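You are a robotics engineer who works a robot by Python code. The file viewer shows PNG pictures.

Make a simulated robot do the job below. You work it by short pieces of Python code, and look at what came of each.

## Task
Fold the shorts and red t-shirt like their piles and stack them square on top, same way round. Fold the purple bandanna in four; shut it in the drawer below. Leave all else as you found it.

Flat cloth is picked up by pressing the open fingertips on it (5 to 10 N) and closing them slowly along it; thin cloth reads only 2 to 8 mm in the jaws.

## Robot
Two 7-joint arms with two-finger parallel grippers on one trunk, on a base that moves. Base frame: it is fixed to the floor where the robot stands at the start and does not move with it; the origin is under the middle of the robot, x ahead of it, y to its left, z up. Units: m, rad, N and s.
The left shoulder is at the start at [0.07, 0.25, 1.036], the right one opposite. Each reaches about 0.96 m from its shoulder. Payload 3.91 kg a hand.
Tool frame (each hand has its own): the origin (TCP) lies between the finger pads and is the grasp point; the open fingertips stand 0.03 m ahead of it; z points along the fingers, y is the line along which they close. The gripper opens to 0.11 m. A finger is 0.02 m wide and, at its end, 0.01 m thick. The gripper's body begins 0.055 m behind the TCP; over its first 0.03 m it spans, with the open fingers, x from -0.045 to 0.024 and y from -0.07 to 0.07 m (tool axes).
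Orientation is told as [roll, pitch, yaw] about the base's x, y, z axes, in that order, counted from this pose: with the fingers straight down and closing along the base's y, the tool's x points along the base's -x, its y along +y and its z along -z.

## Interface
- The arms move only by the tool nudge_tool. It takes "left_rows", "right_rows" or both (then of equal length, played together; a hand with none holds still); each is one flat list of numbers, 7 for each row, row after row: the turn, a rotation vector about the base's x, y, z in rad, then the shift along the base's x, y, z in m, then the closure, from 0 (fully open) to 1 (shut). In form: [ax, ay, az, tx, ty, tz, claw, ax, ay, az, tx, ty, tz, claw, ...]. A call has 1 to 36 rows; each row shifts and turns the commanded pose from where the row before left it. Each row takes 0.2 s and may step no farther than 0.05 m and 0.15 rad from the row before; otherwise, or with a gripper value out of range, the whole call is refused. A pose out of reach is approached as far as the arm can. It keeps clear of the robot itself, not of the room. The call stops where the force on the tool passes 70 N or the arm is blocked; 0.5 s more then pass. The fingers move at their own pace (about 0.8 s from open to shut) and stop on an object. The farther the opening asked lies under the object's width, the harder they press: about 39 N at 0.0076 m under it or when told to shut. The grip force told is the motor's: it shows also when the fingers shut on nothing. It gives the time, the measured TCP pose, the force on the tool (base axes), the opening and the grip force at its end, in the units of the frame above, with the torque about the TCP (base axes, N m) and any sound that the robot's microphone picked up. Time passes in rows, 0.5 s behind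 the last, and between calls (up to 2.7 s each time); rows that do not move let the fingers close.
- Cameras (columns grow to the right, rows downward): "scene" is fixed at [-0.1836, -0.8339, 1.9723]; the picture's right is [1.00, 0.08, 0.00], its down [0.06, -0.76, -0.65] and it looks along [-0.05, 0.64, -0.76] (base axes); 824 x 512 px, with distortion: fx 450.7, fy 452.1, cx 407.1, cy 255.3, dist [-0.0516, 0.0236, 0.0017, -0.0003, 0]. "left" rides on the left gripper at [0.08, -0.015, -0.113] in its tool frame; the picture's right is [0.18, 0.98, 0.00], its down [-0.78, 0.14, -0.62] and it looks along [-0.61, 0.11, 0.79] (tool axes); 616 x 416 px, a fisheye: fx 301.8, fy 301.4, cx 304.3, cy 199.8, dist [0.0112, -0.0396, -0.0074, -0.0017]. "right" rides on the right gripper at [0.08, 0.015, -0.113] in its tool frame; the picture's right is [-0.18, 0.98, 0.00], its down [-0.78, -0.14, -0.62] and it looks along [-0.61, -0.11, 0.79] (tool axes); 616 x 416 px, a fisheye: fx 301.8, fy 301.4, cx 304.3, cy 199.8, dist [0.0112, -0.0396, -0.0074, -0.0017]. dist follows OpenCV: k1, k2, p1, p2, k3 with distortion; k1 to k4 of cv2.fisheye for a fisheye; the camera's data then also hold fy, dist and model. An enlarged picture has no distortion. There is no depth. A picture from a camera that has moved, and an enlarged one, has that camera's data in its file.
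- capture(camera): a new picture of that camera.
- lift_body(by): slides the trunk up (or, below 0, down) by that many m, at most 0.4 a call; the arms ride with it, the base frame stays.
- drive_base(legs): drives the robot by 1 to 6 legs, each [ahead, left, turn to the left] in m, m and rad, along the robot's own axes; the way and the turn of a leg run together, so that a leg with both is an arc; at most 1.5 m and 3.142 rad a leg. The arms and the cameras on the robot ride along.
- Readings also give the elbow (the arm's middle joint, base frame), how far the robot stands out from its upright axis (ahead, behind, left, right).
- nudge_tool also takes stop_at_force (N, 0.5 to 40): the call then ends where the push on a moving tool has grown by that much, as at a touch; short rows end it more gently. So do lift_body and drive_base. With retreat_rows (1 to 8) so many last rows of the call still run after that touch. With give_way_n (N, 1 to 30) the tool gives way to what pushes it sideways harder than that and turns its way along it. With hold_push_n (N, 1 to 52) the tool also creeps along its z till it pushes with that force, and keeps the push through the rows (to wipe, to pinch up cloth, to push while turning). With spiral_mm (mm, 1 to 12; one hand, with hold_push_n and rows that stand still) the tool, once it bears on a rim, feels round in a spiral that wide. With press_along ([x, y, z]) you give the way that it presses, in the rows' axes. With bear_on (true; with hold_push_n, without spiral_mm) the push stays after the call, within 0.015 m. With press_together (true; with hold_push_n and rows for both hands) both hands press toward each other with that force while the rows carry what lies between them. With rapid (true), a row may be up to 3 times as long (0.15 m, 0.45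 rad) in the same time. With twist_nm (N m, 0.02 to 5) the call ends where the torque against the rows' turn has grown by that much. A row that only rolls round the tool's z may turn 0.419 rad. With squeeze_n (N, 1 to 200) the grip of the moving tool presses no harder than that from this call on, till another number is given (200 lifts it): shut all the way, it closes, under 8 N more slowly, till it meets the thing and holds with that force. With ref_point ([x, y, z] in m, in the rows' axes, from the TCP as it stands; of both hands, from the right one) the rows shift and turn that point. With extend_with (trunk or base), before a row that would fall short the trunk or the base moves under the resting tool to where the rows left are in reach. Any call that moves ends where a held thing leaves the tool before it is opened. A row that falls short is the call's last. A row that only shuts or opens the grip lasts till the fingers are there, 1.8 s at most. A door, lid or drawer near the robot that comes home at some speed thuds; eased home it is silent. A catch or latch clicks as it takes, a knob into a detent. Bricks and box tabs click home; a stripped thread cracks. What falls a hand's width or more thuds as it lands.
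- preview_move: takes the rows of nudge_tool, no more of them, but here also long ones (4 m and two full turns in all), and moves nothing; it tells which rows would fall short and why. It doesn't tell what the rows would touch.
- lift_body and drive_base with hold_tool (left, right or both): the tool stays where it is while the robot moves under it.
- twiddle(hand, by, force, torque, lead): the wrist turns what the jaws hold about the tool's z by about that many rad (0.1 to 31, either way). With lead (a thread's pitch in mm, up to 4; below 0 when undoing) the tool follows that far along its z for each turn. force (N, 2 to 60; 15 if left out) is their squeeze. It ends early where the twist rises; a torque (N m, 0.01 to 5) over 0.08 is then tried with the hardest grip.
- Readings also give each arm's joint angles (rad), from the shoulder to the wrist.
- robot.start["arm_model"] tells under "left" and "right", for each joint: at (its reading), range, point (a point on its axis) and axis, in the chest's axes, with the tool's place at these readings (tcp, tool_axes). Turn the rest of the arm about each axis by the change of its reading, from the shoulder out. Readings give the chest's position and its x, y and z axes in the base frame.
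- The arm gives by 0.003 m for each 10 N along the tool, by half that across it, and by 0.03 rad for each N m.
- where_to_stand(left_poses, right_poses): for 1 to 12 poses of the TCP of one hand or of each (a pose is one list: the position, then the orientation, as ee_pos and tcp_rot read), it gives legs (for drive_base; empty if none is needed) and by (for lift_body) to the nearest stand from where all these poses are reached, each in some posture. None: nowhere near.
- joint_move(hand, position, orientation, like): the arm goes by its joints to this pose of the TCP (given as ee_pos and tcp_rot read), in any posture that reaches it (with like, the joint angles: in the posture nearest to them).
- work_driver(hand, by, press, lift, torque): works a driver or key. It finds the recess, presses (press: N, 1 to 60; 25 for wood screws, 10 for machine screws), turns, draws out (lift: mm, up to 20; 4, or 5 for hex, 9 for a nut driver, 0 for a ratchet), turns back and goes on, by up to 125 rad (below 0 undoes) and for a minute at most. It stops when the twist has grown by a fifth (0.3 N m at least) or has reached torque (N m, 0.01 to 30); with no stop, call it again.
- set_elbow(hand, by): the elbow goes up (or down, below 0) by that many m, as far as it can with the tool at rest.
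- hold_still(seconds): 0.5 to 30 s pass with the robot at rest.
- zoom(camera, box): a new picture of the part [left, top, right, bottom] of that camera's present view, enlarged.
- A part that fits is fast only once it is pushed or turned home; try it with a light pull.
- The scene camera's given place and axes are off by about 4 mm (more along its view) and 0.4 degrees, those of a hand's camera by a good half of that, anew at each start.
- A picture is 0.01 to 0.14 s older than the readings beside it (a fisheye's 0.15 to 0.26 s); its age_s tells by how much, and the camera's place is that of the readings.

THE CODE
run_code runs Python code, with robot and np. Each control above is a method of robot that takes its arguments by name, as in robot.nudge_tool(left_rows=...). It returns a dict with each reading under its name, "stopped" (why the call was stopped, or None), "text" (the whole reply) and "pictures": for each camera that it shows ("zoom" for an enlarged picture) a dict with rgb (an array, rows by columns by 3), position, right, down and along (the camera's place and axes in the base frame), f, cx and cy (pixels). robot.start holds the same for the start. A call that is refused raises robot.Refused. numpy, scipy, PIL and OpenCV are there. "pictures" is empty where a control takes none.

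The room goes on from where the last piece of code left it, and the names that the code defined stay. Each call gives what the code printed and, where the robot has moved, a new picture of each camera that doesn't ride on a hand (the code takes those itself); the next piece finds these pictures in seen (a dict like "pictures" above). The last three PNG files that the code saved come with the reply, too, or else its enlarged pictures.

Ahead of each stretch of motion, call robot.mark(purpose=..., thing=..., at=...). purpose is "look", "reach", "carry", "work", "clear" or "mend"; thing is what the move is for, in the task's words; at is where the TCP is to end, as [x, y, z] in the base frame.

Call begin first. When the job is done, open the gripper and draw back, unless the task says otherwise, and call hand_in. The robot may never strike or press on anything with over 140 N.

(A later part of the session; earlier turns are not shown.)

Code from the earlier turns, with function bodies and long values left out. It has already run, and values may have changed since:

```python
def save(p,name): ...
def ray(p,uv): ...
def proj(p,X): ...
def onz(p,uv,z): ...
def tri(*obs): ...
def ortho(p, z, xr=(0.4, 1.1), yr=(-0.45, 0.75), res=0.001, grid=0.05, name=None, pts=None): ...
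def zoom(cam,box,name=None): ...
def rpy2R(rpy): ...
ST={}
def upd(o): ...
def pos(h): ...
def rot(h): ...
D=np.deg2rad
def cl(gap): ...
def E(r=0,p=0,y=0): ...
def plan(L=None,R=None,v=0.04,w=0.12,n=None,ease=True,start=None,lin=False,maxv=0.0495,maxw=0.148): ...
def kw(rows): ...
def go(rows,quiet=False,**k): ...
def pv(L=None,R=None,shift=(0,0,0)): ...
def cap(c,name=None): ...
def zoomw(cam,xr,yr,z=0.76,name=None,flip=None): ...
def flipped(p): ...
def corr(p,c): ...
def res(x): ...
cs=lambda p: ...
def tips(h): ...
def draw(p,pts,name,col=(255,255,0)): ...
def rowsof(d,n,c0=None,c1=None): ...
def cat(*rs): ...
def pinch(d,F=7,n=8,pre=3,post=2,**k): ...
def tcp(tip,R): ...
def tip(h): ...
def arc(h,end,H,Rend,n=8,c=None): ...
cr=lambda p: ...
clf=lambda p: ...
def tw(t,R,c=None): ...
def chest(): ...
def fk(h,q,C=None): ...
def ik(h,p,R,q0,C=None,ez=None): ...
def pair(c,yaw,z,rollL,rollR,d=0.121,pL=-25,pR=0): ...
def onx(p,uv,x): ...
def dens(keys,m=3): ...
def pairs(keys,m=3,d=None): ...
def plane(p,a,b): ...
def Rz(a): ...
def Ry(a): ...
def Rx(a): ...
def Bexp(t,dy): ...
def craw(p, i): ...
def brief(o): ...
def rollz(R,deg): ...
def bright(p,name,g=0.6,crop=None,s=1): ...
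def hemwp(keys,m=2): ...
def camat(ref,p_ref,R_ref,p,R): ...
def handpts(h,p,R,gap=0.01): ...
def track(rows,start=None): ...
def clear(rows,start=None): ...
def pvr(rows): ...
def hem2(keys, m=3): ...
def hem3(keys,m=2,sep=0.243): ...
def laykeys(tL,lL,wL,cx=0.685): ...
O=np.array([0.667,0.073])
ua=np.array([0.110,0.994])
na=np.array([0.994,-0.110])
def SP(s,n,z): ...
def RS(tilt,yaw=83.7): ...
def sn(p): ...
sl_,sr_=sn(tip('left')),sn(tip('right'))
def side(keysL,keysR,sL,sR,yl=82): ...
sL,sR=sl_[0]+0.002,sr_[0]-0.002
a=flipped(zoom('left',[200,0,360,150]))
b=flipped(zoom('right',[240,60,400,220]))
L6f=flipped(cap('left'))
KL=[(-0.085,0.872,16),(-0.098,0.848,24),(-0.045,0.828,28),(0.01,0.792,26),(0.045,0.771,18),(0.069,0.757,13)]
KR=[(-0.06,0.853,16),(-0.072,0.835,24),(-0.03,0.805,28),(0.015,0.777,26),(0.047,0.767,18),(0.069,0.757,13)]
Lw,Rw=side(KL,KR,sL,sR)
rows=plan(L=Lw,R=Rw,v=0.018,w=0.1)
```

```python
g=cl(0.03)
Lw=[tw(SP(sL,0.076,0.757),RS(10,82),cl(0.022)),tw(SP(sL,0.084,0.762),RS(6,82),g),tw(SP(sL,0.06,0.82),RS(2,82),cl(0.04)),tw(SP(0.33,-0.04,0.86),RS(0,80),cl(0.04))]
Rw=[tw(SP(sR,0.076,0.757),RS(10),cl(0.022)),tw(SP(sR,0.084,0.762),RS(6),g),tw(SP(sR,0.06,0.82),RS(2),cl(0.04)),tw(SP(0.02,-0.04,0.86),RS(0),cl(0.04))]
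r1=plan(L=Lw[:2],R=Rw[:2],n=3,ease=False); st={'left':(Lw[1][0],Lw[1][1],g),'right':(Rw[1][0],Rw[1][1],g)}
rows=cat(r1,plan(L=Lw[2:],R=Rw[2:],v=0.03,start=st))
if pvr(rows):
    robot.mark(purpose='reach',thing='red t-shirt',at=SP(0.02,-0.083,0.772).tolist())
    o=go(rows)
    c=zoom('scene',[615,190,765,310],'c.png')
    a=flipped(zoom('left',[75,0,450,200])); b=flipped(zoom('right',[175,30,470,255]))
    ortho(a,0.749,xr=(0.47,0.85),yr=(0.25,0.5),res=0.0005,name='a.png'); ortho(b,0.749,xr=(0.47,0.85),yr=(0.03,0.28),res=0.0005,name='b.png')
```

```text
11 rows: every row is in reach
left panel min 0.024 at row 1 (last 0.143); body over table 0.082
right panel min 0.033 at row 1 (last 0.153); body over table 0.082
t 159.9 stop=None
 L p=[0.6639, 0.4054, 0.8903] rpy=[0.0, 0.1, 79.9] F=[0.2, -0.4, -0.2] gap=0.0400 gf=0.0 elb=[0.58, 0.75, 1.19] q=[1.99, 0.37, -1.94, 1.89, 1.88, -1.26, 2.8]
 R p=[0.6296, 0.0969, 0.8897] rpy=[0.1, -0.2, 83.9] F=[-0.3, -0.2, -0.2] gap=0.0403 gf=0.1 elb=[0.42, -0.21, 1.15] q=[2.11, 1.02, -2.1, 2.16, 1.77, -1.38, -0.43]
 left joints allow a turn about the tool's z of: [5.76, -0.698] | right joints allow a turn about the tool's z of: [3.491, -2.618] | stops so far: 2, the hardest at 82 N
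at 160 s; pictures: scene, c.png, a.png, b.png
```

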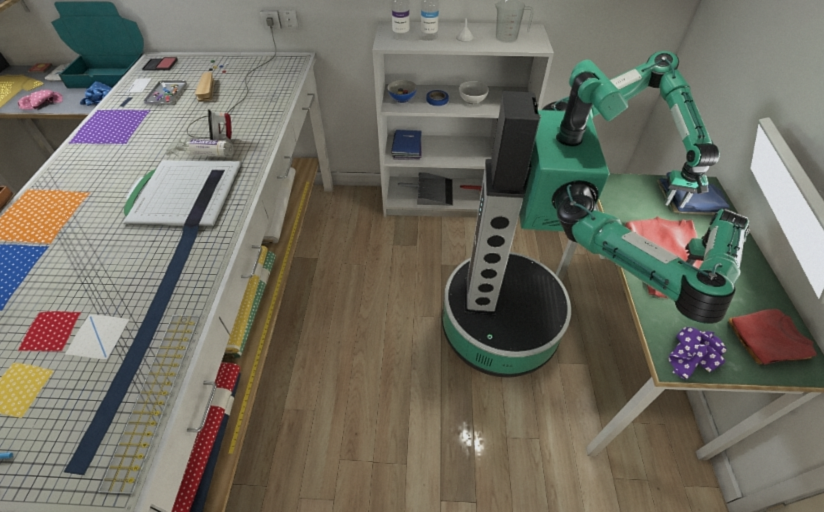

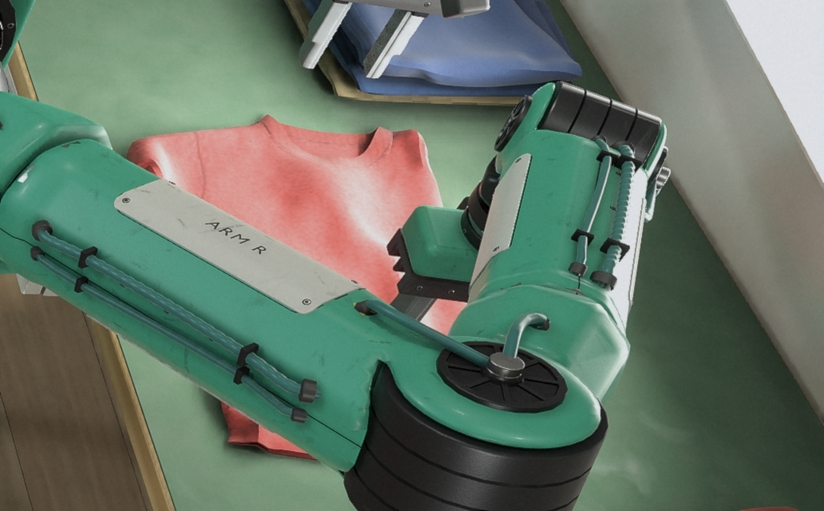

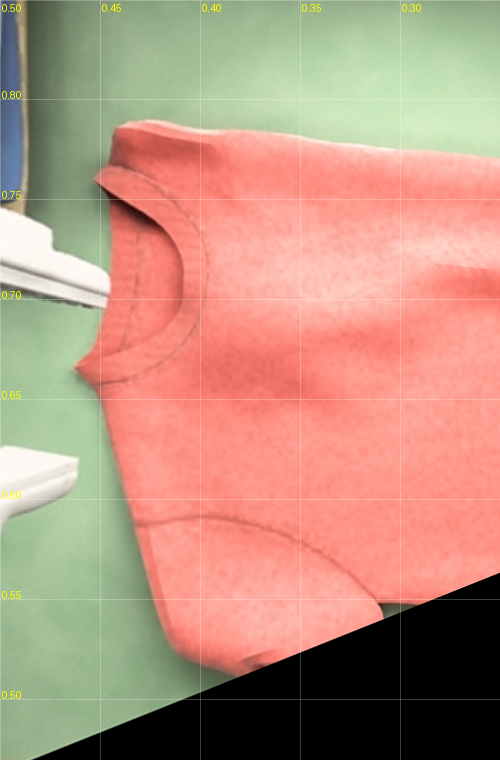

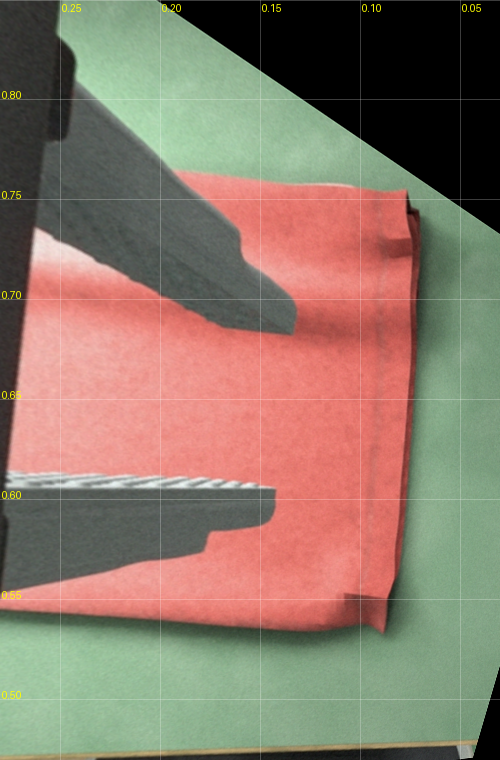

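```python
g=cl(0.04)
Lw=[tw(SP(0.345,-0.078,0.80),RS(0,78),g),tw(SP(0.347,-0.080,0.762),RS(0,78),g)]
Rw=[tw(SP(0.02,-0.078,0.80),RS(0),g),tw(SP(0.02,-0.080,0.762),RS(0),g)]
KL=[(-0.062,0.765,-3),(-0.015,0.825,-14),(0.04,0.872,-28)]; KR=[(-0.062,0.765,-3),(-0.02,0.815,-14),(0.025,0.85,-28)]
KL2=[(0.075,0.868,-34),(0.045,0.835,-38),(-0.01,0.792,-38),(-0.045,0.771,-34),(-0.066,0.759,-30)]; KR2=[(0.055,0.845,-34),(0.03,0.808,-38),(-0.012,0.777,-36),(-0.045,0.767,-30),(-0.066,0.758,-25)]
L2,R2=side(KL+KL2,KR+KR2,0.349,0.018,78)
pvr(plan(L=Lw+L2,R=Rw+R2,v=0.03))
rows=plan(L=Lw,R=Rw,v=0.03)
robot.mark(purpose='reach',thing='red t-shirt',at=SP(0.02,-0.08,0.772).tolist())
o=go(rows)
for h,n in(('left','a.png'),('right','b.png')):
    p=pos(h); q=zoomw(h,(p[0]-0.07,p[0]+0.06),(p[1]-0.04,p[1]+0.05),0.75); t2=tips(h); t2[:,2]=0.746; draw(q,t2,n)
```

```text
18 rows: every row is in reach
left panel min 0.127 at row 11 (last 0.287); body over table 0.052
right panel min 0.163 at row 1 (last 0.292); body over table 0.059
t 161.7 stop=None
 L p=[0.625, 0.4264, 0.7918] rpy=[0.2, 0.0, 78.2] F=[0.1, -0.6, -0.4] gap=0.0400 gf=0.0 elb=[0.6, 0.76, 1.14] q=[1.87, 0.39, -2.07, 2.03, 1.67, -1.12, 2.92]
 R p=[0.59, 0.102, 0.7916] rpy=[-0.4, 0.1, 83.8] F=[-0.2, -0.1, 0.0] gap=0.0403 gf=0.0 elb=[0.43, -0.21, 1.1] q=[1.91, 1.05, -2.15, 2.27, 1.51, -1.25, -0.28]
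 left joints allow a turn about the tool's z of: [5.76, -0.349] | right joints allow a turn about the tool's z of: [3.142, -2.618] | stops so far: 2, the hardest at 82 N
at 162 s; pictures: scene, a.png, b.png
```

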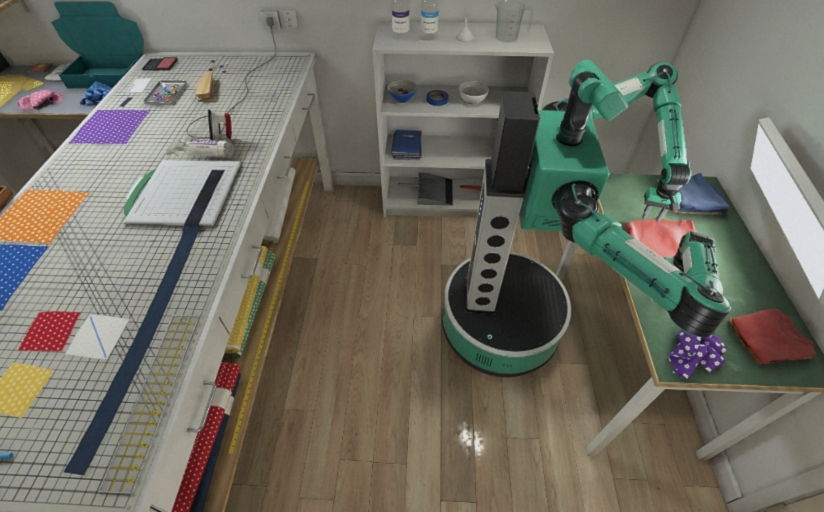

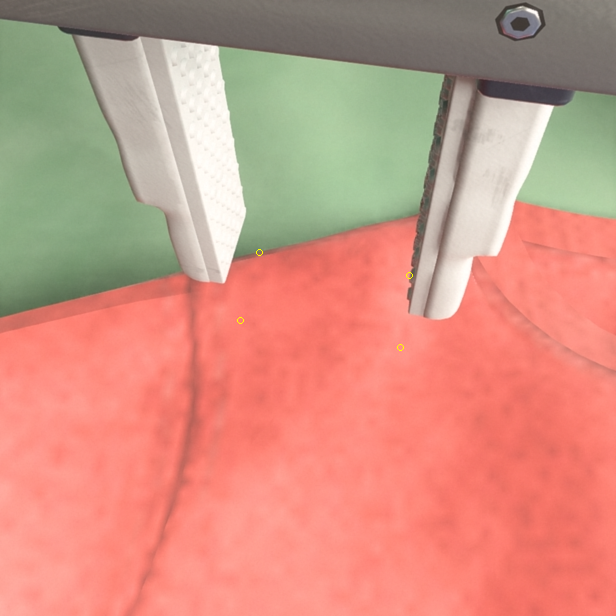

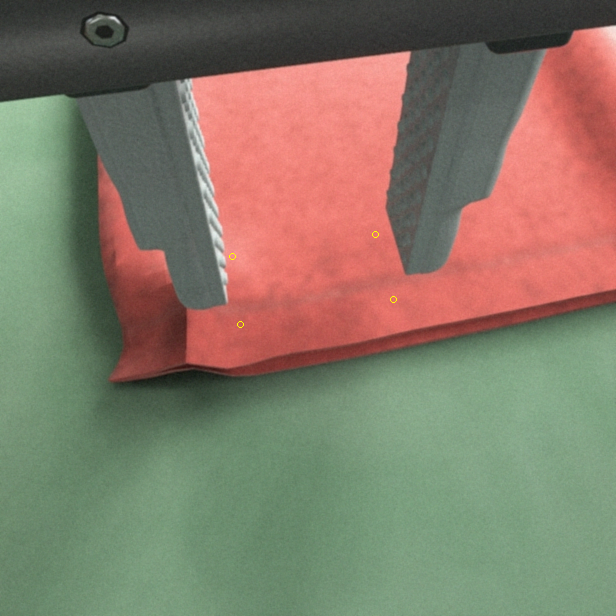

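```python
o=go(rowsof({'left':[0,-0.003,-0.026],'right':[0,-0.003,-0.025]},5),stop_at_force=4,quiet=True)
d=np.r_[0.016*na,0]
o=pinch({'left':d,'right':d},F=7,n=7,pre=3,post=2)
sl_,sr_=sn(tip('left')),sn(tip('right')); print(sl_,sr_); sL,sR=sl_[0]+0.002,sr_[0]-0.002
if ST['left_finger_gap']>0.002 and ST['right_finger_gap']>0.002:
    Lw,Rw=side(KL,KR,sL,sR,78); rows=plan(L=Lw,R=Rw,v=0.022)
    if pvr(rows):
        robot.mark(purpose='work',thing='red t-shirt',at=Rw[-1][0].tolist())
        o=go(rows,squeeze_n=35)
        c=zoom('scene',[615,190,765,310],'c.png'); cap('left','l.png'); cap('right','r.png')
```

```text
t 166.1 stop=None
 L p=[0.6407, 0.4216, 0.7695] rpy=[0.1, 0.2, 78.3] F=[-2.1, -0.3, 6.1] gap=0.0040 gf=36.4 elb=[0.6, 0.75, 1.13] q=[1.82, 0.37, -2.08, 1.96, 1.64, -1.1, 2.89]
 R p=[0.6052, 0.0984, 0.7719] rpy=[-0.2, 0.1, 83.7] F=[-2.6, 0.1, 7.6] gap=0.0037 gf=32.3 elb=[0.44, -0.21, 1.09] q=[1.85, 1.03, -2.15, 2.21, 1.48, -1.22, -0.31]
 left_mean force: [-2.2, -0.36, 6.57] | right_mean force: [-2.44, 0.07, 6.83] | left joints allow a turn about the tool's z of: [5.76, -0.349] | right joints allow a turn about the tool's z of: [3.316, -2.618] | stops so far: 2, the hardest at 82 N
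[ 0.3435016  -0.06455927  0.7395003 ] [ 0.01838965 -0.06410317  0.7419003 ]
9 rows: every row is in reach
left panel min 0.148 at row 9 (last 0.148); body over table 0.088
right panel min 0.181 at row 9 (last 0.181); body over table 0.090
t 168.4 stop=None
 L p=[0.7321, 0.4137, 0.895] rpy=[-27.8, -3.1, 78.7] F=[-0.2, -1.0, -0.8] gap=0.0040 gf=35.8 elb=[0.57, 0.76, 1.19] q=[2.01, 0.4, -2.0, 1.98, 1.33, -1.14, 3.01]
 R p=[0.6806, 0.0874, 0.8738] rpy=[-28.0, -0.1, 83.7] F=[0.1, 0.2, -0.6] gap=0.0037 gf=32.3 elb=[0.41, -0.22, 1.12] q=[2.0, 1.09, -2.06, 2.28, 1.16, -1.23, -0.2]
 left joints allow a turn about the tool's z of: [5.934, 0.0] | right joints allow a turn about the tool's z of: [3.316, -2.793] | stops so far: 2, the hardest at 82 N
at 169 s; pictures: scene, c.png, l.png, r.png
```

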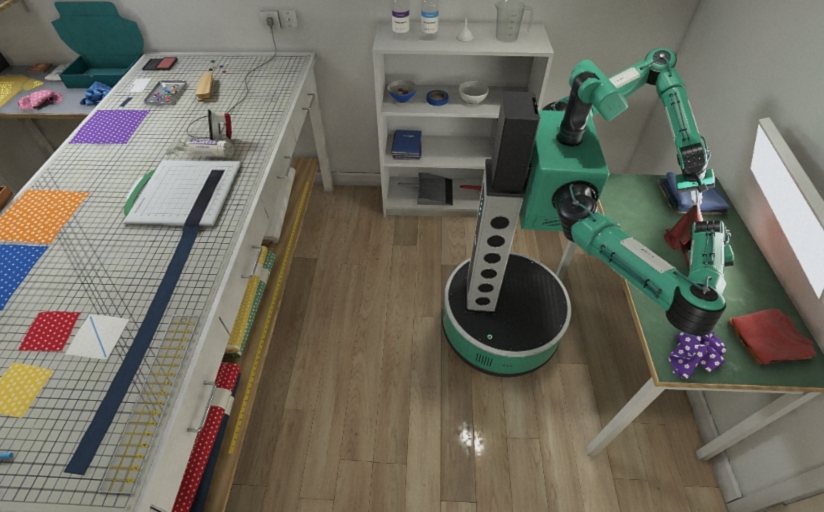

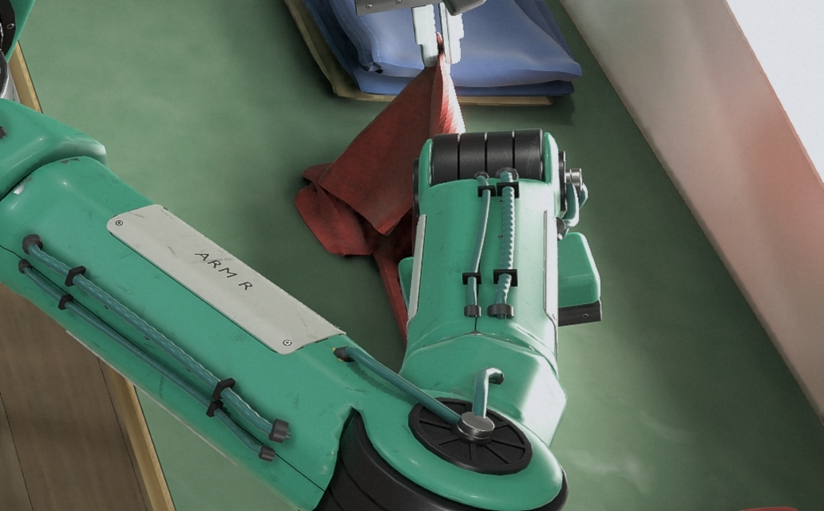

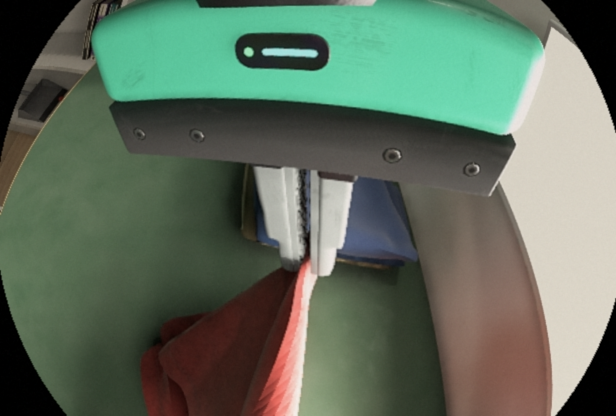

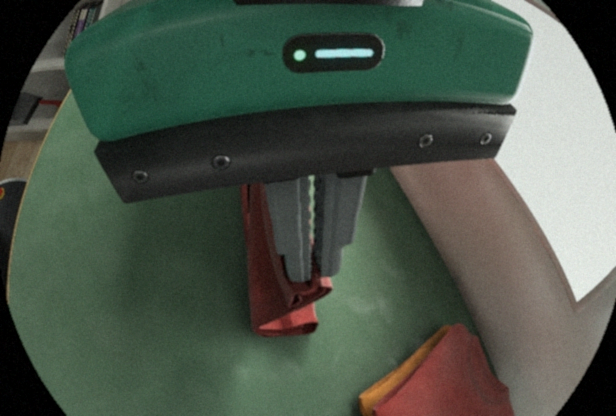

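```python
c=zoom('scene',[660,195,705,255],'c.png')
a=flipped(zoom('left',[300,0,490,150])); bright(a,'a.png',0.7)
b=flipped(zoom('right',[270,60,400,240])); bright(b,'b.png',0.7)
```

```text
at 169 s; pictures: c.png, a.png, b.png
```

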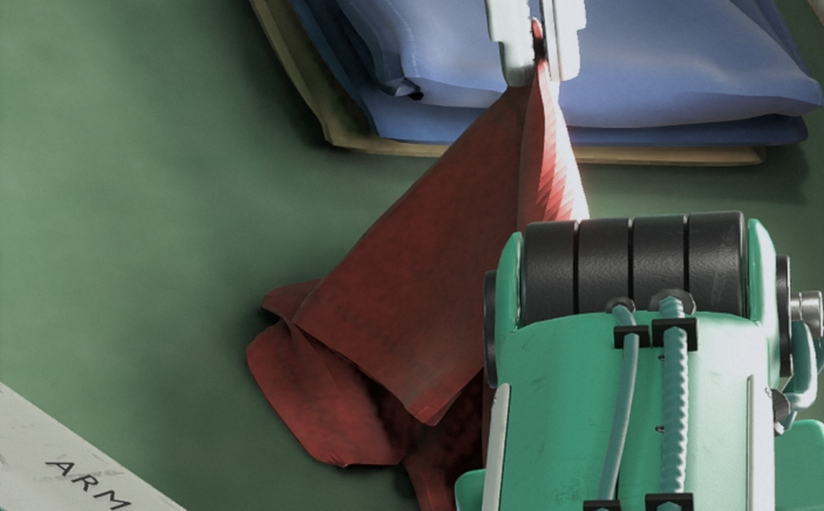

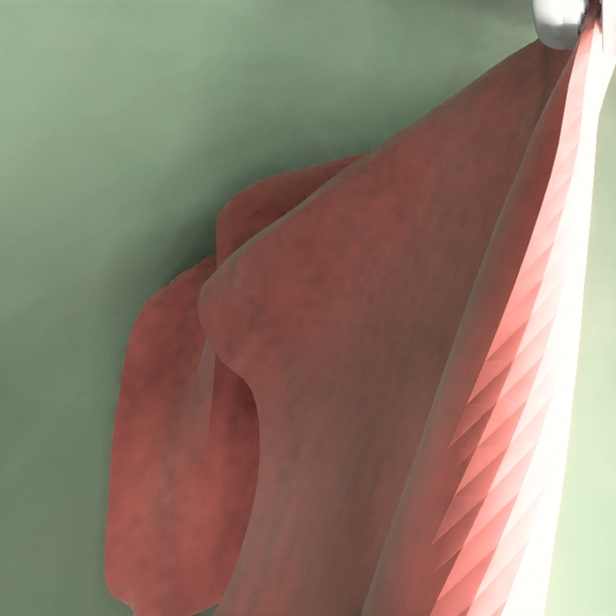

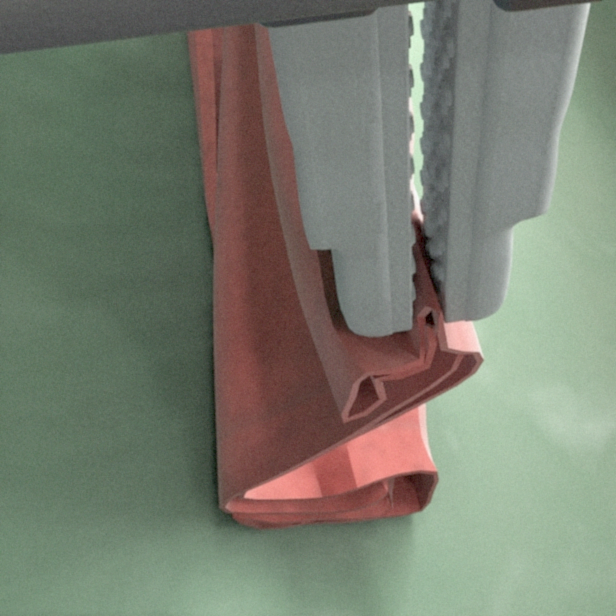

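```python
X,e=tri((cs(c),(292,322)),(a,(200,310))); print(sn(X),e); X,e=tri((cs(c),(248,347)),(a,(135,315))); print(sn(X),e)
KL2=[(0.09,0.872,-30),(0.10,0.850,-32),(0.05,0.832,-34),(-0.008,0.795,-32),(-0.045,0.773,-28),(-0.065,0.760,-24)]
KR2=[(0.06,0.848,-32),(0.066,0.83,-36),(0.03,0.806,-38),(-0.012,0.779,-36),(-0.045,0.768,-30),(-0.065,0.759,-25)]
Lw=[tw(SP(sL,n,z),RS(t,yl)) for (n,z,t),yl in zip(KL2,(75,73,71,69,68,68))]; Rw=[tw(SP(sR,n,z),RS(t)) for n,z,t in KR2]
q=np.array(ST['left_joint angles'])
for p,R,_ in Lw: x,e,pts=ik('left',p,R,q,ez=1.15); print(x.round(2),round(e,4))
rows=plan(L=Lw,R=Rw,v=0.018,w=0.1)
if pvr(rows):
    robot.mark(purpose='work',thing='red t-shirt',at=Rw[-1][0].tolist())
    o=go(rows)
    c=zoom('scene',[615,190,765,310],'c.png'); cap('left','l.png'); cap('right','r.png')
```

```text
[ 0.286213 -0.023121  0.7678  ] [0.002, 0.002]
[ 0.2835686 -0.0370154  0.7532   ] [0.0005, 0.0005]
[ 1.88  0.41 -1.89  1.84  1.27 -1.19  2.84] 0.0
[ 1.88  0.39 -1.96  1.83  1.2  -1.13  2.86] 0.0
[ 1.89  0.41 -1.99  2.01  1.08 -1.16  3.  ] 0.0
[ 1.67  0.48 -1.85  2.14  0.94 -1.36  3.  ] 0.0001
[ 1.59  0.49 -1.81  2.2   0.95 -1.42  3.  ] 0.0002
[ 1.56  0.49 -1.81  2.21  1.   -1.42  3.  ] 0.0002
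16 rows: every row is in reach
left panel min 0.101 at row 4 (last 0.274); body over table 0.063
right panel min 0.157 at row 3 (last 0.290); body over table 0.061
t 172.2 stop=None
 L p=[0.6279, 0.4246, 0.7871] rpy=[-23.3, -6.4, 69.2] F=[0.2, -0.7, -0.1] gap=0.0040 gf=35.8 elb=[0.58, 0.8, 0.97] q=[1.37, 0.51, -1.61, 2.22, 0.92, -1.58, 2.91]
 R p=[0.5912, 0.0978, 0.786] rpy=[-25.1, 0.0, 83.7] F=[0.3, 0.0, -0.4] gap=0.0037 gf=32.7 elb=[0.41, -0.23, 1.08] q=[1.84, 1.13, -2.19, 2.48, 0.88, -1.23, 0.03]
 left joints allow a turn about the tool's z of: [6.283, -0.524] | right joints allow a turn about the tool's z of: [3.142, -3.142] | stops so far: 2, the hardest at 82 N
at 173 s; pictures: scene, c.png, l.png, r.png
```

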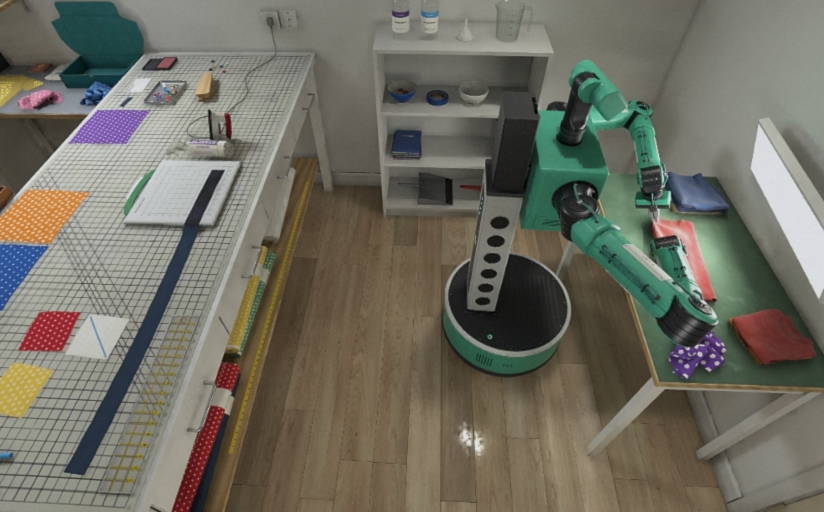

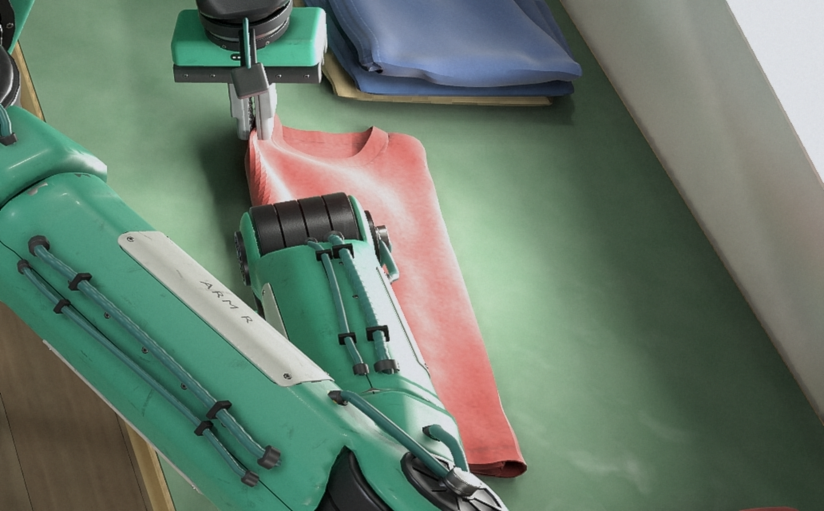

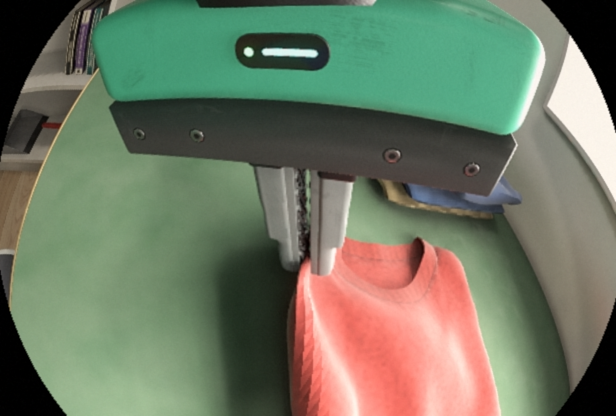

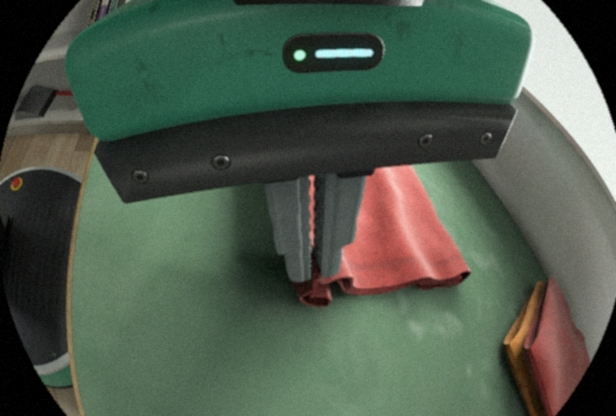

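```python
b=flipped(zoom('right',[235,80,345,170])); bright(b,'b.png',0.7)
a=flipped(zoom('left',[250,0,370,160])); bright(a,'a.png',0.9)
```

```text
at 176 s; pictures: b.png, a.png
```

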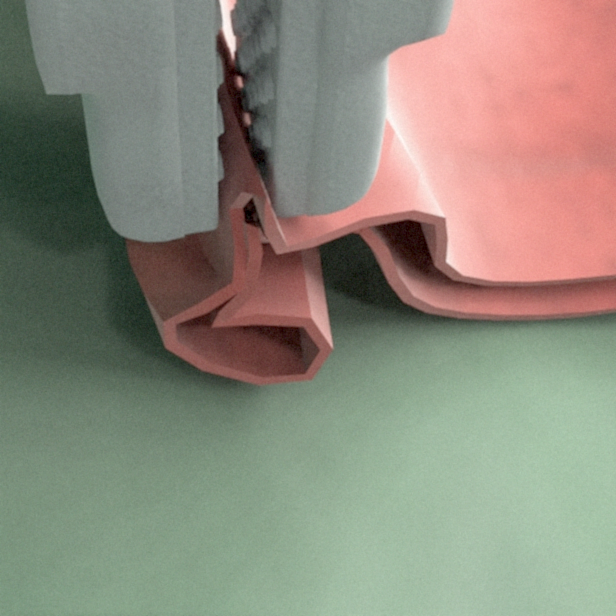

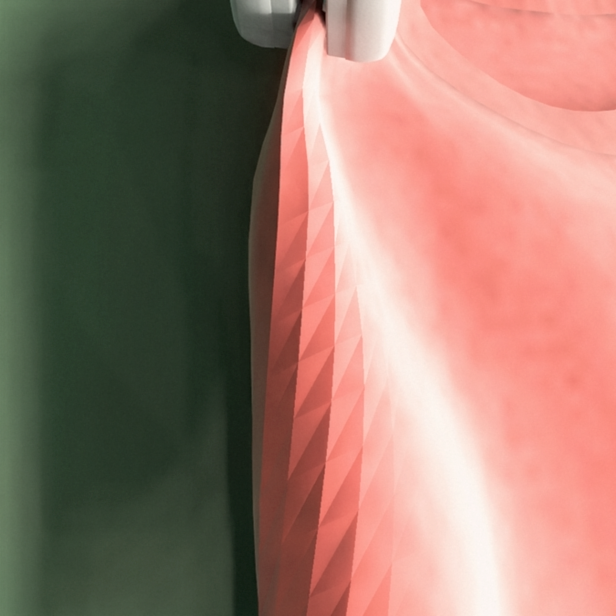

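```python
g=cl(0.03)
robot.mark(purpose='work',thing='red t-shirt',at=SP(sR,-0.077,0.785).tolist())
o=go(plan(L=[tw(SP(sL,-0.070,0.759),RS(-22,68))],R=[tw(SP(sR,-0.077,0.757),RS(-20))],n=3),quiet=True)
Lw=[tw(SP(sL,-0.077,0.760),RS(-20,68),cl(0.022)),tw(SP(sL,-0.085,0.764),RS(-16,68),g)]
Rw=[tw(SP(sR,-0.084,0.758),RS(-17),cl(0.022)),tw(SP(sR,-0.091,0.762),RS(-12),g)]
r1=plan(L=Lw,R=Rw,n=3,ease=False); st={'left':(Lw[1][0],Lw[1][1],g),'right':(Rw[1][0],Rw[1][1],g)}
g2=cl(0.055); RLd=E(0,-25,-6.3); RRd=E(0,0,173.7)
L3=[tw(SP(sL,-0.09,0.81),RS(-12,60),cl(0.04)),tw(SP(0.28,-0.085,0.84),E(-5,-14,28),g2),tw(SP(0.20,-0.07,0.83),RLd,g2)]
R3=[tw(SP(sR,-0.08,0.81),RS(-5,92),cl(0.04)),tw(SP(0.08,0.02,0.84),E(0,0,133),g2),tw(SP(0.175,0.058,0.83),RRd,g2)]
rows=cat(r1,plan(L=L3,R=R3,v=0.03,w=0.135,start=st))
if pvr(rows):
    robot.mark(purpose='reach',thing='red t-shirt',at=SP(0.188,0.058,0.775).tolist())
    o=go(rows)
    c=zoom('scene',[615,190,765,310],'c.png'); La=flipped(cap('left','l.png')); Ra=flipped(cap('right','r.png'))
```

```text
17 rows: every row is in reach
left panel min 0.246 at row 8 (last 0.277); body over table 0.069
right panel min 0.054 at row 17 (last 0.054); body over table 0.072
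t 181.2 stop=None
 L p=[0.6067, 0.2814, 0.8567] rpy=[0.4, -25.0, -6.6] F=[0.0, -0.6, -0.3] gap=0.0559 gf=0.1 elb=[0.63, 0.64, 1.06] q=[1.62, 0.1, -1.64, 2.02, 1.16, -1.6, 1.82]
 R p=[0.7441, 0.2406, 0.8595] rpy=[-0.2, -0.2, 173.3] F=[0.1, -0.2, 0.2] gap=0.0554 gf=0.0 elb=[0.56, -0.08, 1.13] q=[1.85, 0.57, -1.92, 1.75, 1.78, -1.34, -1.91]
 left joints allow a turn about the tool's z of: [4.887, -1.396] | right joints allow a turn about the tool's z of: [5.061, -1.047] | stops so far: 2, the hardest at 82 N
at 181 s; pictures: scene, c.png, l.png, r.png
```

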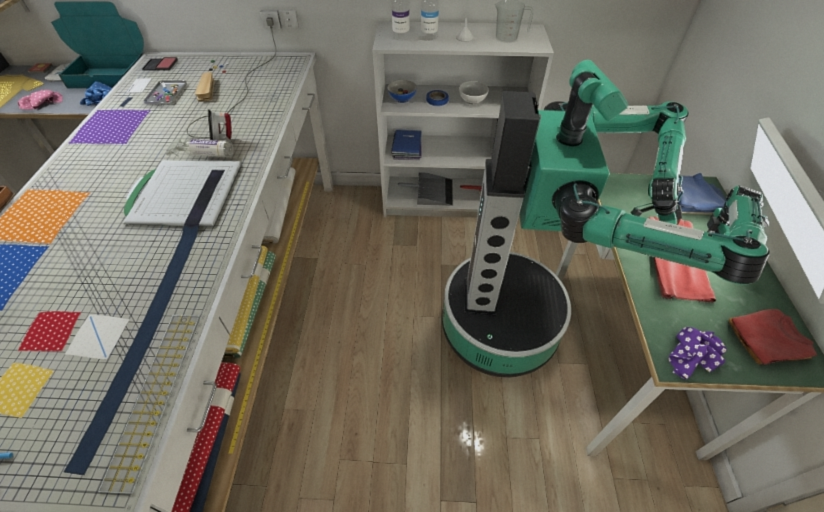

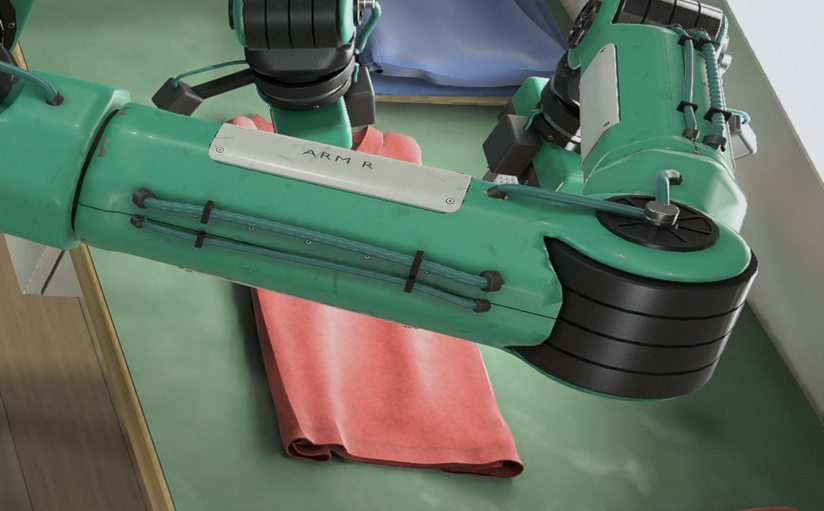

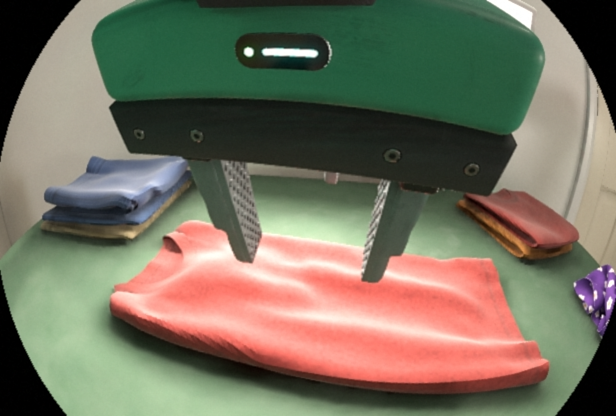

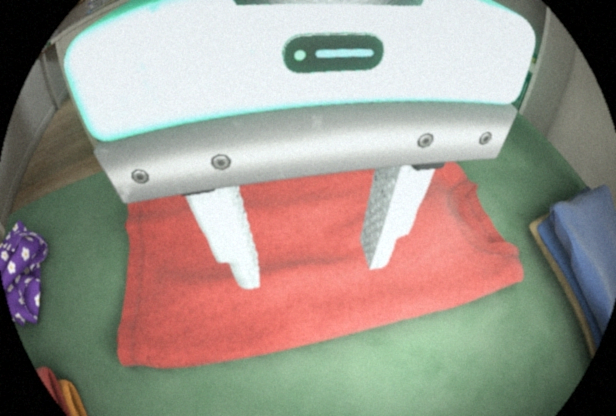

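```python
ortho(Ra,0.754,xr=(0.55,0.82),yr=(0.04,0.5),res=0.0005,name='a.png',pts=[SP(0.188,0.058,0),SP(0.188,-0.058,0)])
ortho(La,0.754,xr=(0.55,0.82),yr=(0.04,0.5),res=0.0005,name='b.png',pts=[SP(0.188,0.058,0),SP(0.188,-0.058,0)])
ortho(cs(c),0.754,xr=(0.55,0.82),yr=(0.04,0.5),res=0.0005,name='c.png');
```

```text
at 181 s; pictures: a.png, b.png, c.png
```

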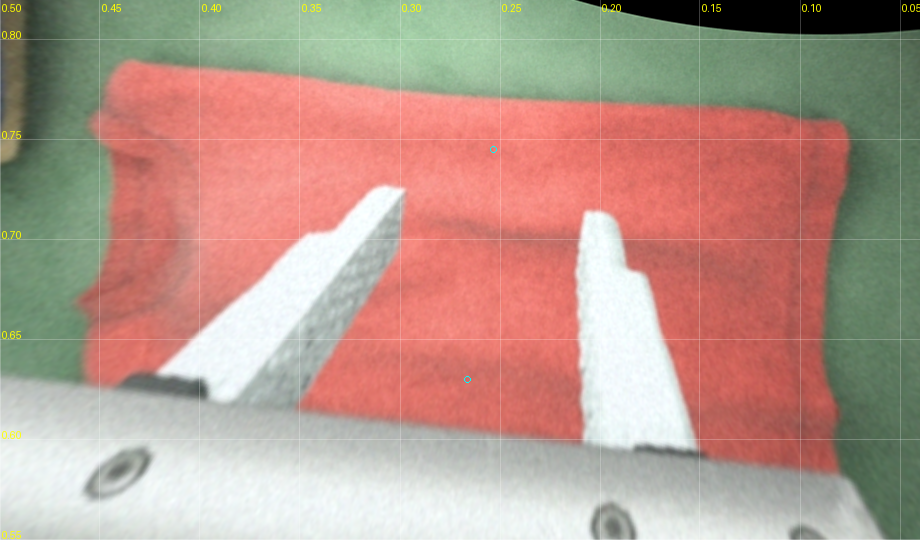

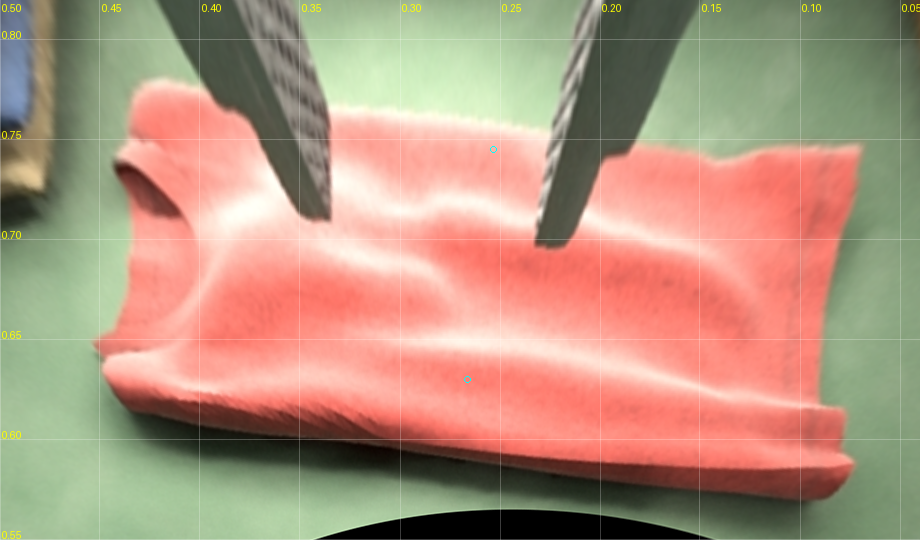

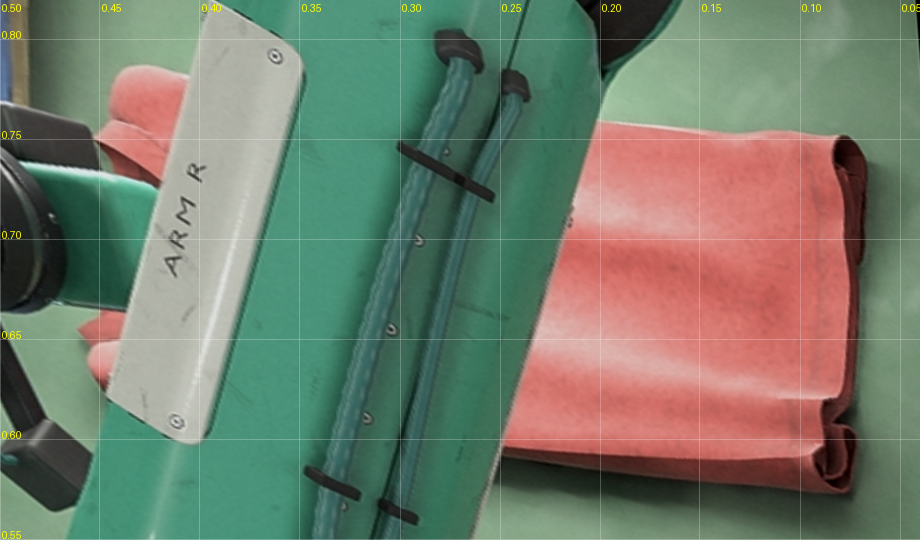

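```python
Lw=[tw(SP(0.189,-0.061,0.772),RLd,g2)]; Rw=[tw(SP(0.189,0.058,0.768),RRd,g2)]
rows=plan(L=Lw,R=Rw,v=0.02)
if pvr(rows):
    robot.mark(purpose='reach',thing='red t-shirt',at=SP(0.189,0.058,0.775).tolist())
    o=go(rows,quiet=True)
    o=go(rowsof({'left':[0,0,-0.029],'right':[0,0,-0.028]},6),stop_at_force=4)
    o=pinch({'left':[0,0,0],'right':[0,0,0]},F=9,n=8,pre=3,post=1)
    c=zoom('scene',[615,190,765,310],'c.png'); cap('left','l.png'); cap('right','r.png')
```

```text
5 rows: every row is in reach
left panel min 0.277 at row 1 (last 0.285); body over table 0.095
right panel min 0.056 at row 1 (last 0.072); body over table 0.109
t 184.6 stop=stopped in row 6 (right hand): the force on the tool changed by as much as was asked; the commanded pose now lies on the row's line, as far along as the tool got
 L p=[0.6137, 0.2684, 0.7743] rpy=[-0.1, -24.9, -6.3] F=[0.3, -0.8, 0.1] gap=0.0559 gf=0.1 elb=[0.63, 0.63, 1.01] q=[1.51, 0.06, -1.77, 1.94, 1.01, -1.51, 1.84]
 R p=[0.745, 0.2546, 0.7742] rpy=[0.0, 0.3, 173.7] F=[0.4, -0.8, 2.4] gap=0.0554 gf=0.0 elb=[0.58, -0.06, 1.09] q=[1.72, 0.52, -1.97, 1.72, 1.65, -1.23, -1.87]
 left joints allow a turn about the tool's z of: [5.061, -1.745] | right joints allow a turn about the tool's z of: [5.061, -1.047] | stops so far: 2, the hardest at 82 N | stopped in row 6 (right hand): the force on the tool changed by as much as was asked; the commanded pose now lies on the row's line, as far along as the tool got
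t 188.3 stop=None
 L p=[0.6171, 0.269, 0.7718] rpy=[-0.4, -25.2, -6.0] F=[-0.5, 1.2, 8.8] gap=0.0055 gf=37.6 elb=[0.63, 0.63, 1.01] q=[1.5, 0.07, -1.77, 1.93, 1.0, -1.51, 1.84]
 R p=[0.7455, 0.2555, 0.7732] rpy=[0.0, 0.5, 173.8] F=[0.3, -0.2, 9.0] gap=0.0057 gf=35.8 elb=[0.58, -0.06, 1.08] q=[1.72, 0.52, -1.96, 1.72, 1.64, -1.23, -1.87]
 left_mean force: [-0.51, -0.13, 8.65] | right_mean force: [0.37, -0.1, 8.11] | left joints allow a turn about the tool's z of: [5.061, -1.745] | right joints allow a turn about the tool's z of: [5.061, -1.047] | stops so far: 2, the hardest at 82 N
at 188 s; pictures: scene, c.png, l.png, r.png
```

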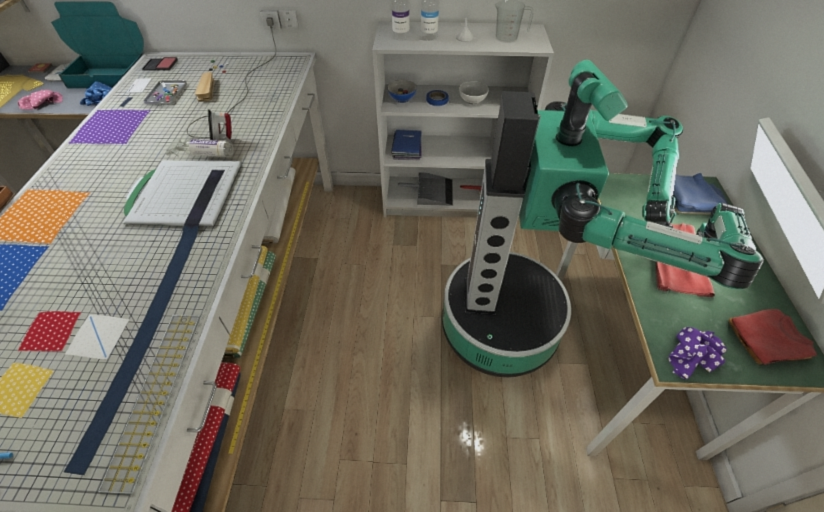

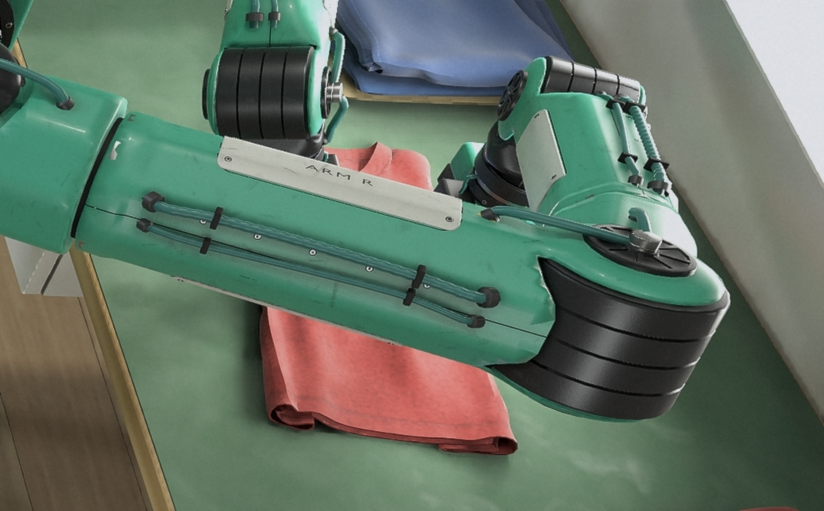

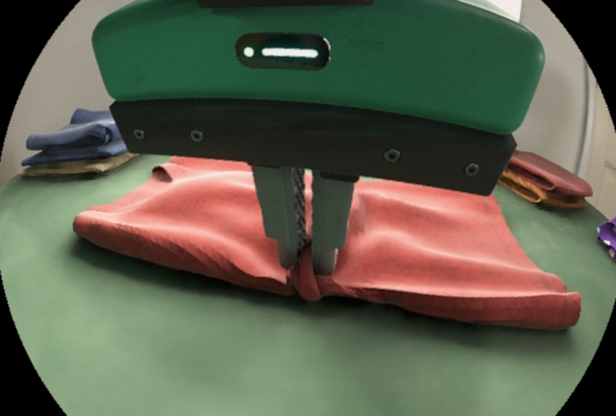

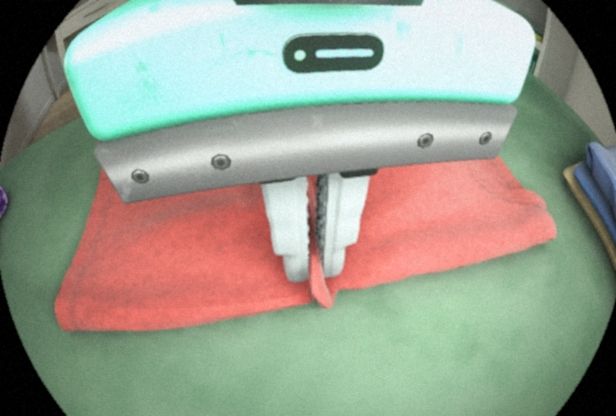

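```python
tl,tr=tip('left'),tip('right'); dsep=np.linalg.norm((tl-tr)[:2]); c0=(tl+tr)/2; print(dsep,c0,np.rad2deg(np.arctan2(*(tr-tl)[[1,0]])))
def pairs2(keys,m=3):
    L,R=pairs(keys,m,d=dsep); return L,[(p,r*Rz(180),c_) for p,r,c_ in R]
K=[[c0[0],c0[1],-6.3,c0[2],0,0,-25,0],[c0[0]-0.003,c0[1],-6.3,0.84,0,0,-25,0],[0.665,0.26,-15,0.94,0,0,-23,2],[0.66,0.25,-45,0.985,5,5,-18,7],[0.67,0.24,-75.5,0.985,15,15,-13,12]]
Lw,Rw=pairs2(K); rows=plan(L=Lw,R=Rw,v=0.028,w=0.11)
if pvr(rows):
    robot.mark(purpose='carry',thing='red t-shirt',at=Rw[-1][0].tolist())
    o=go(rows,squeeze_n=38)
    c=zoom('scene',[640,170,770,300],'c.png'); cap('left','l.png'); cap('right','r.png')
```

```text
0.11660011383530726 [0.68777695 0.26146134 0.74392967] -5.897819636982791
19 rows: every row is in reach
left panel min 0.176 at row 19 (last 0.176); body over table 0.077
right panel min 0.041 at row 8 (last 0.127); body over table 0.095
t 192.6 stop=None
 L p=[0.6472, 0.3001, 1.0088] rpy=[15.4, -12.3, -79.0] F=[0.3, -2.0, -0.3] gap=0.0053 gf=37.7 elb=[0.62, 0.69, 1.12] q=[1.76, 0.22, -1.36, 1.89, 1.5, -1.63, 0.33]
 R p=[0.6794, 0.174, 1.0093] rpy=[-15.4, -12.1, 107.9] F=[-0.4, 1.8, -1.3] gap=0.0057 gf=35.3 elb=[0.44, -0.19, 1.17] q=[2.15, 0.95, -1.85, 2.04, 1.92, -1.26, -0.8]
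 left joints allow a turn about the tool's z of: [3.316, -2.618] | right joints allow a turn about the tool's z of: [4.014, -2.269] | stops so far: 2, the hardest at 82 N
at 193 s; pictures: scene, c.png, l.png, r.png
```

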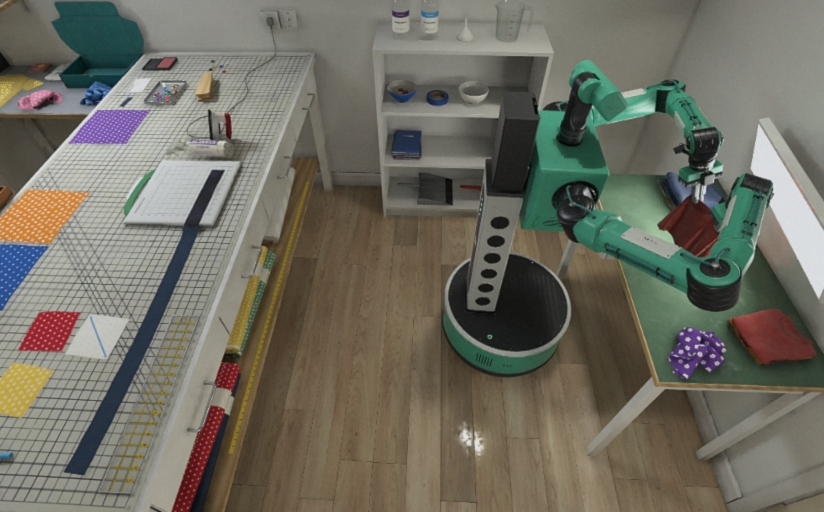

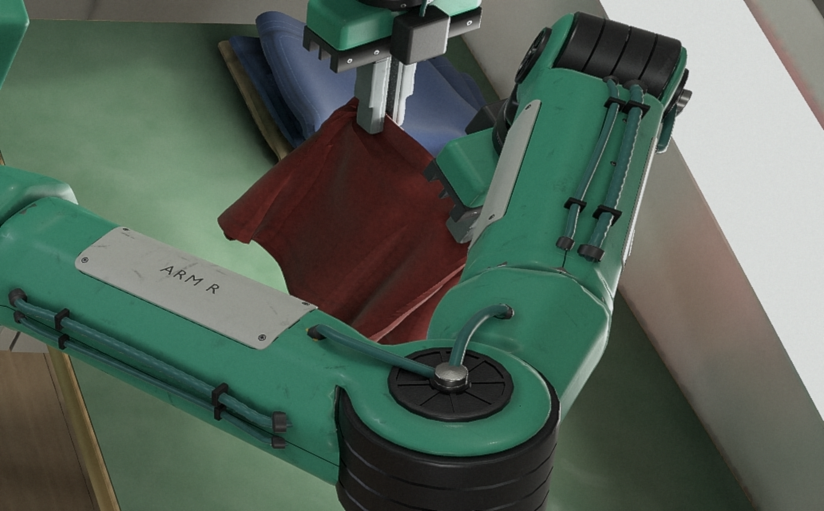

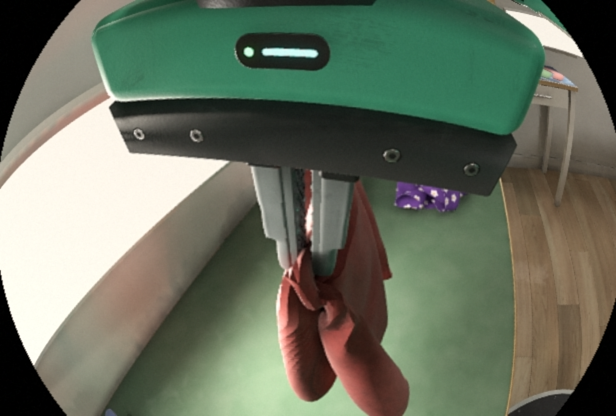

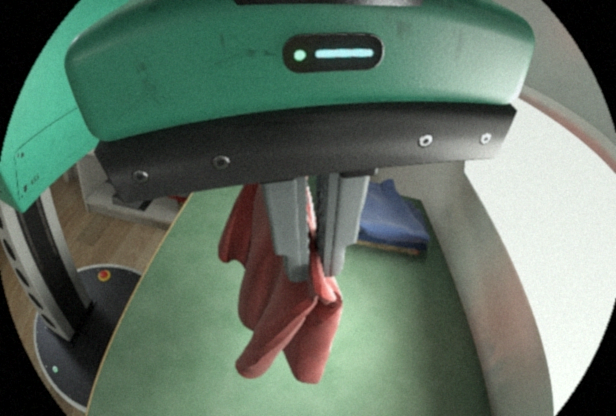

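```python
dsep=0.1135
up=np.array([np.cos(D(14.5)),np.sin(D(14.5))]); Pf=np.array([0.773,-0.087])
def PK(u,z,t,sp=13): 
    c_=Pf+u*up; return [c_[0],c_[1],-75.5,z,t,t,-sp,sp]
def shifted(wp,sh): return [(a[0]-np.array(sh),a[1],a[2]) for a in wp]
for sh in([-0.02,-0.37,0],[-0.05,-0.40,0]):
    c0=(tip('left')+tip('right'))/2+sh
    K=[[c0[0],c0[1],-75.5,c0[2],15,15,-13,12],PK(0.0,0.985,50),PK(0.095,0.965,78),PK(0.12,0.925,82),PK(0.11,0.885,78),PK(0.07,0.845,66),PK(0.022,0.808,50)]
    Lw,Rw=pairs2(K,2)
    rows=plan(L=shifted(Lw,sh),R=shifted(Rw,sh),v=0.03,w=0.13)
    print(robot.preview_move(**kw(rows))['text'])
    clear(rows,{h:(pos(h)+sh,rot(h)) for h in('left','right')})
```

```text
every row is in reach
left panel min 0.033 at row 10 (last 0.143); body over table 0.059
right panel min 0.035 at row 11 (last 0.134); body over table 0.059
every row is in reach
left panel min 0.032 at row 11 (last 0.143); body over table 0.059
right panel min 0.035 at row 12 (last 0.134); body over table 0.059
at 194 s; pictures: scene
```

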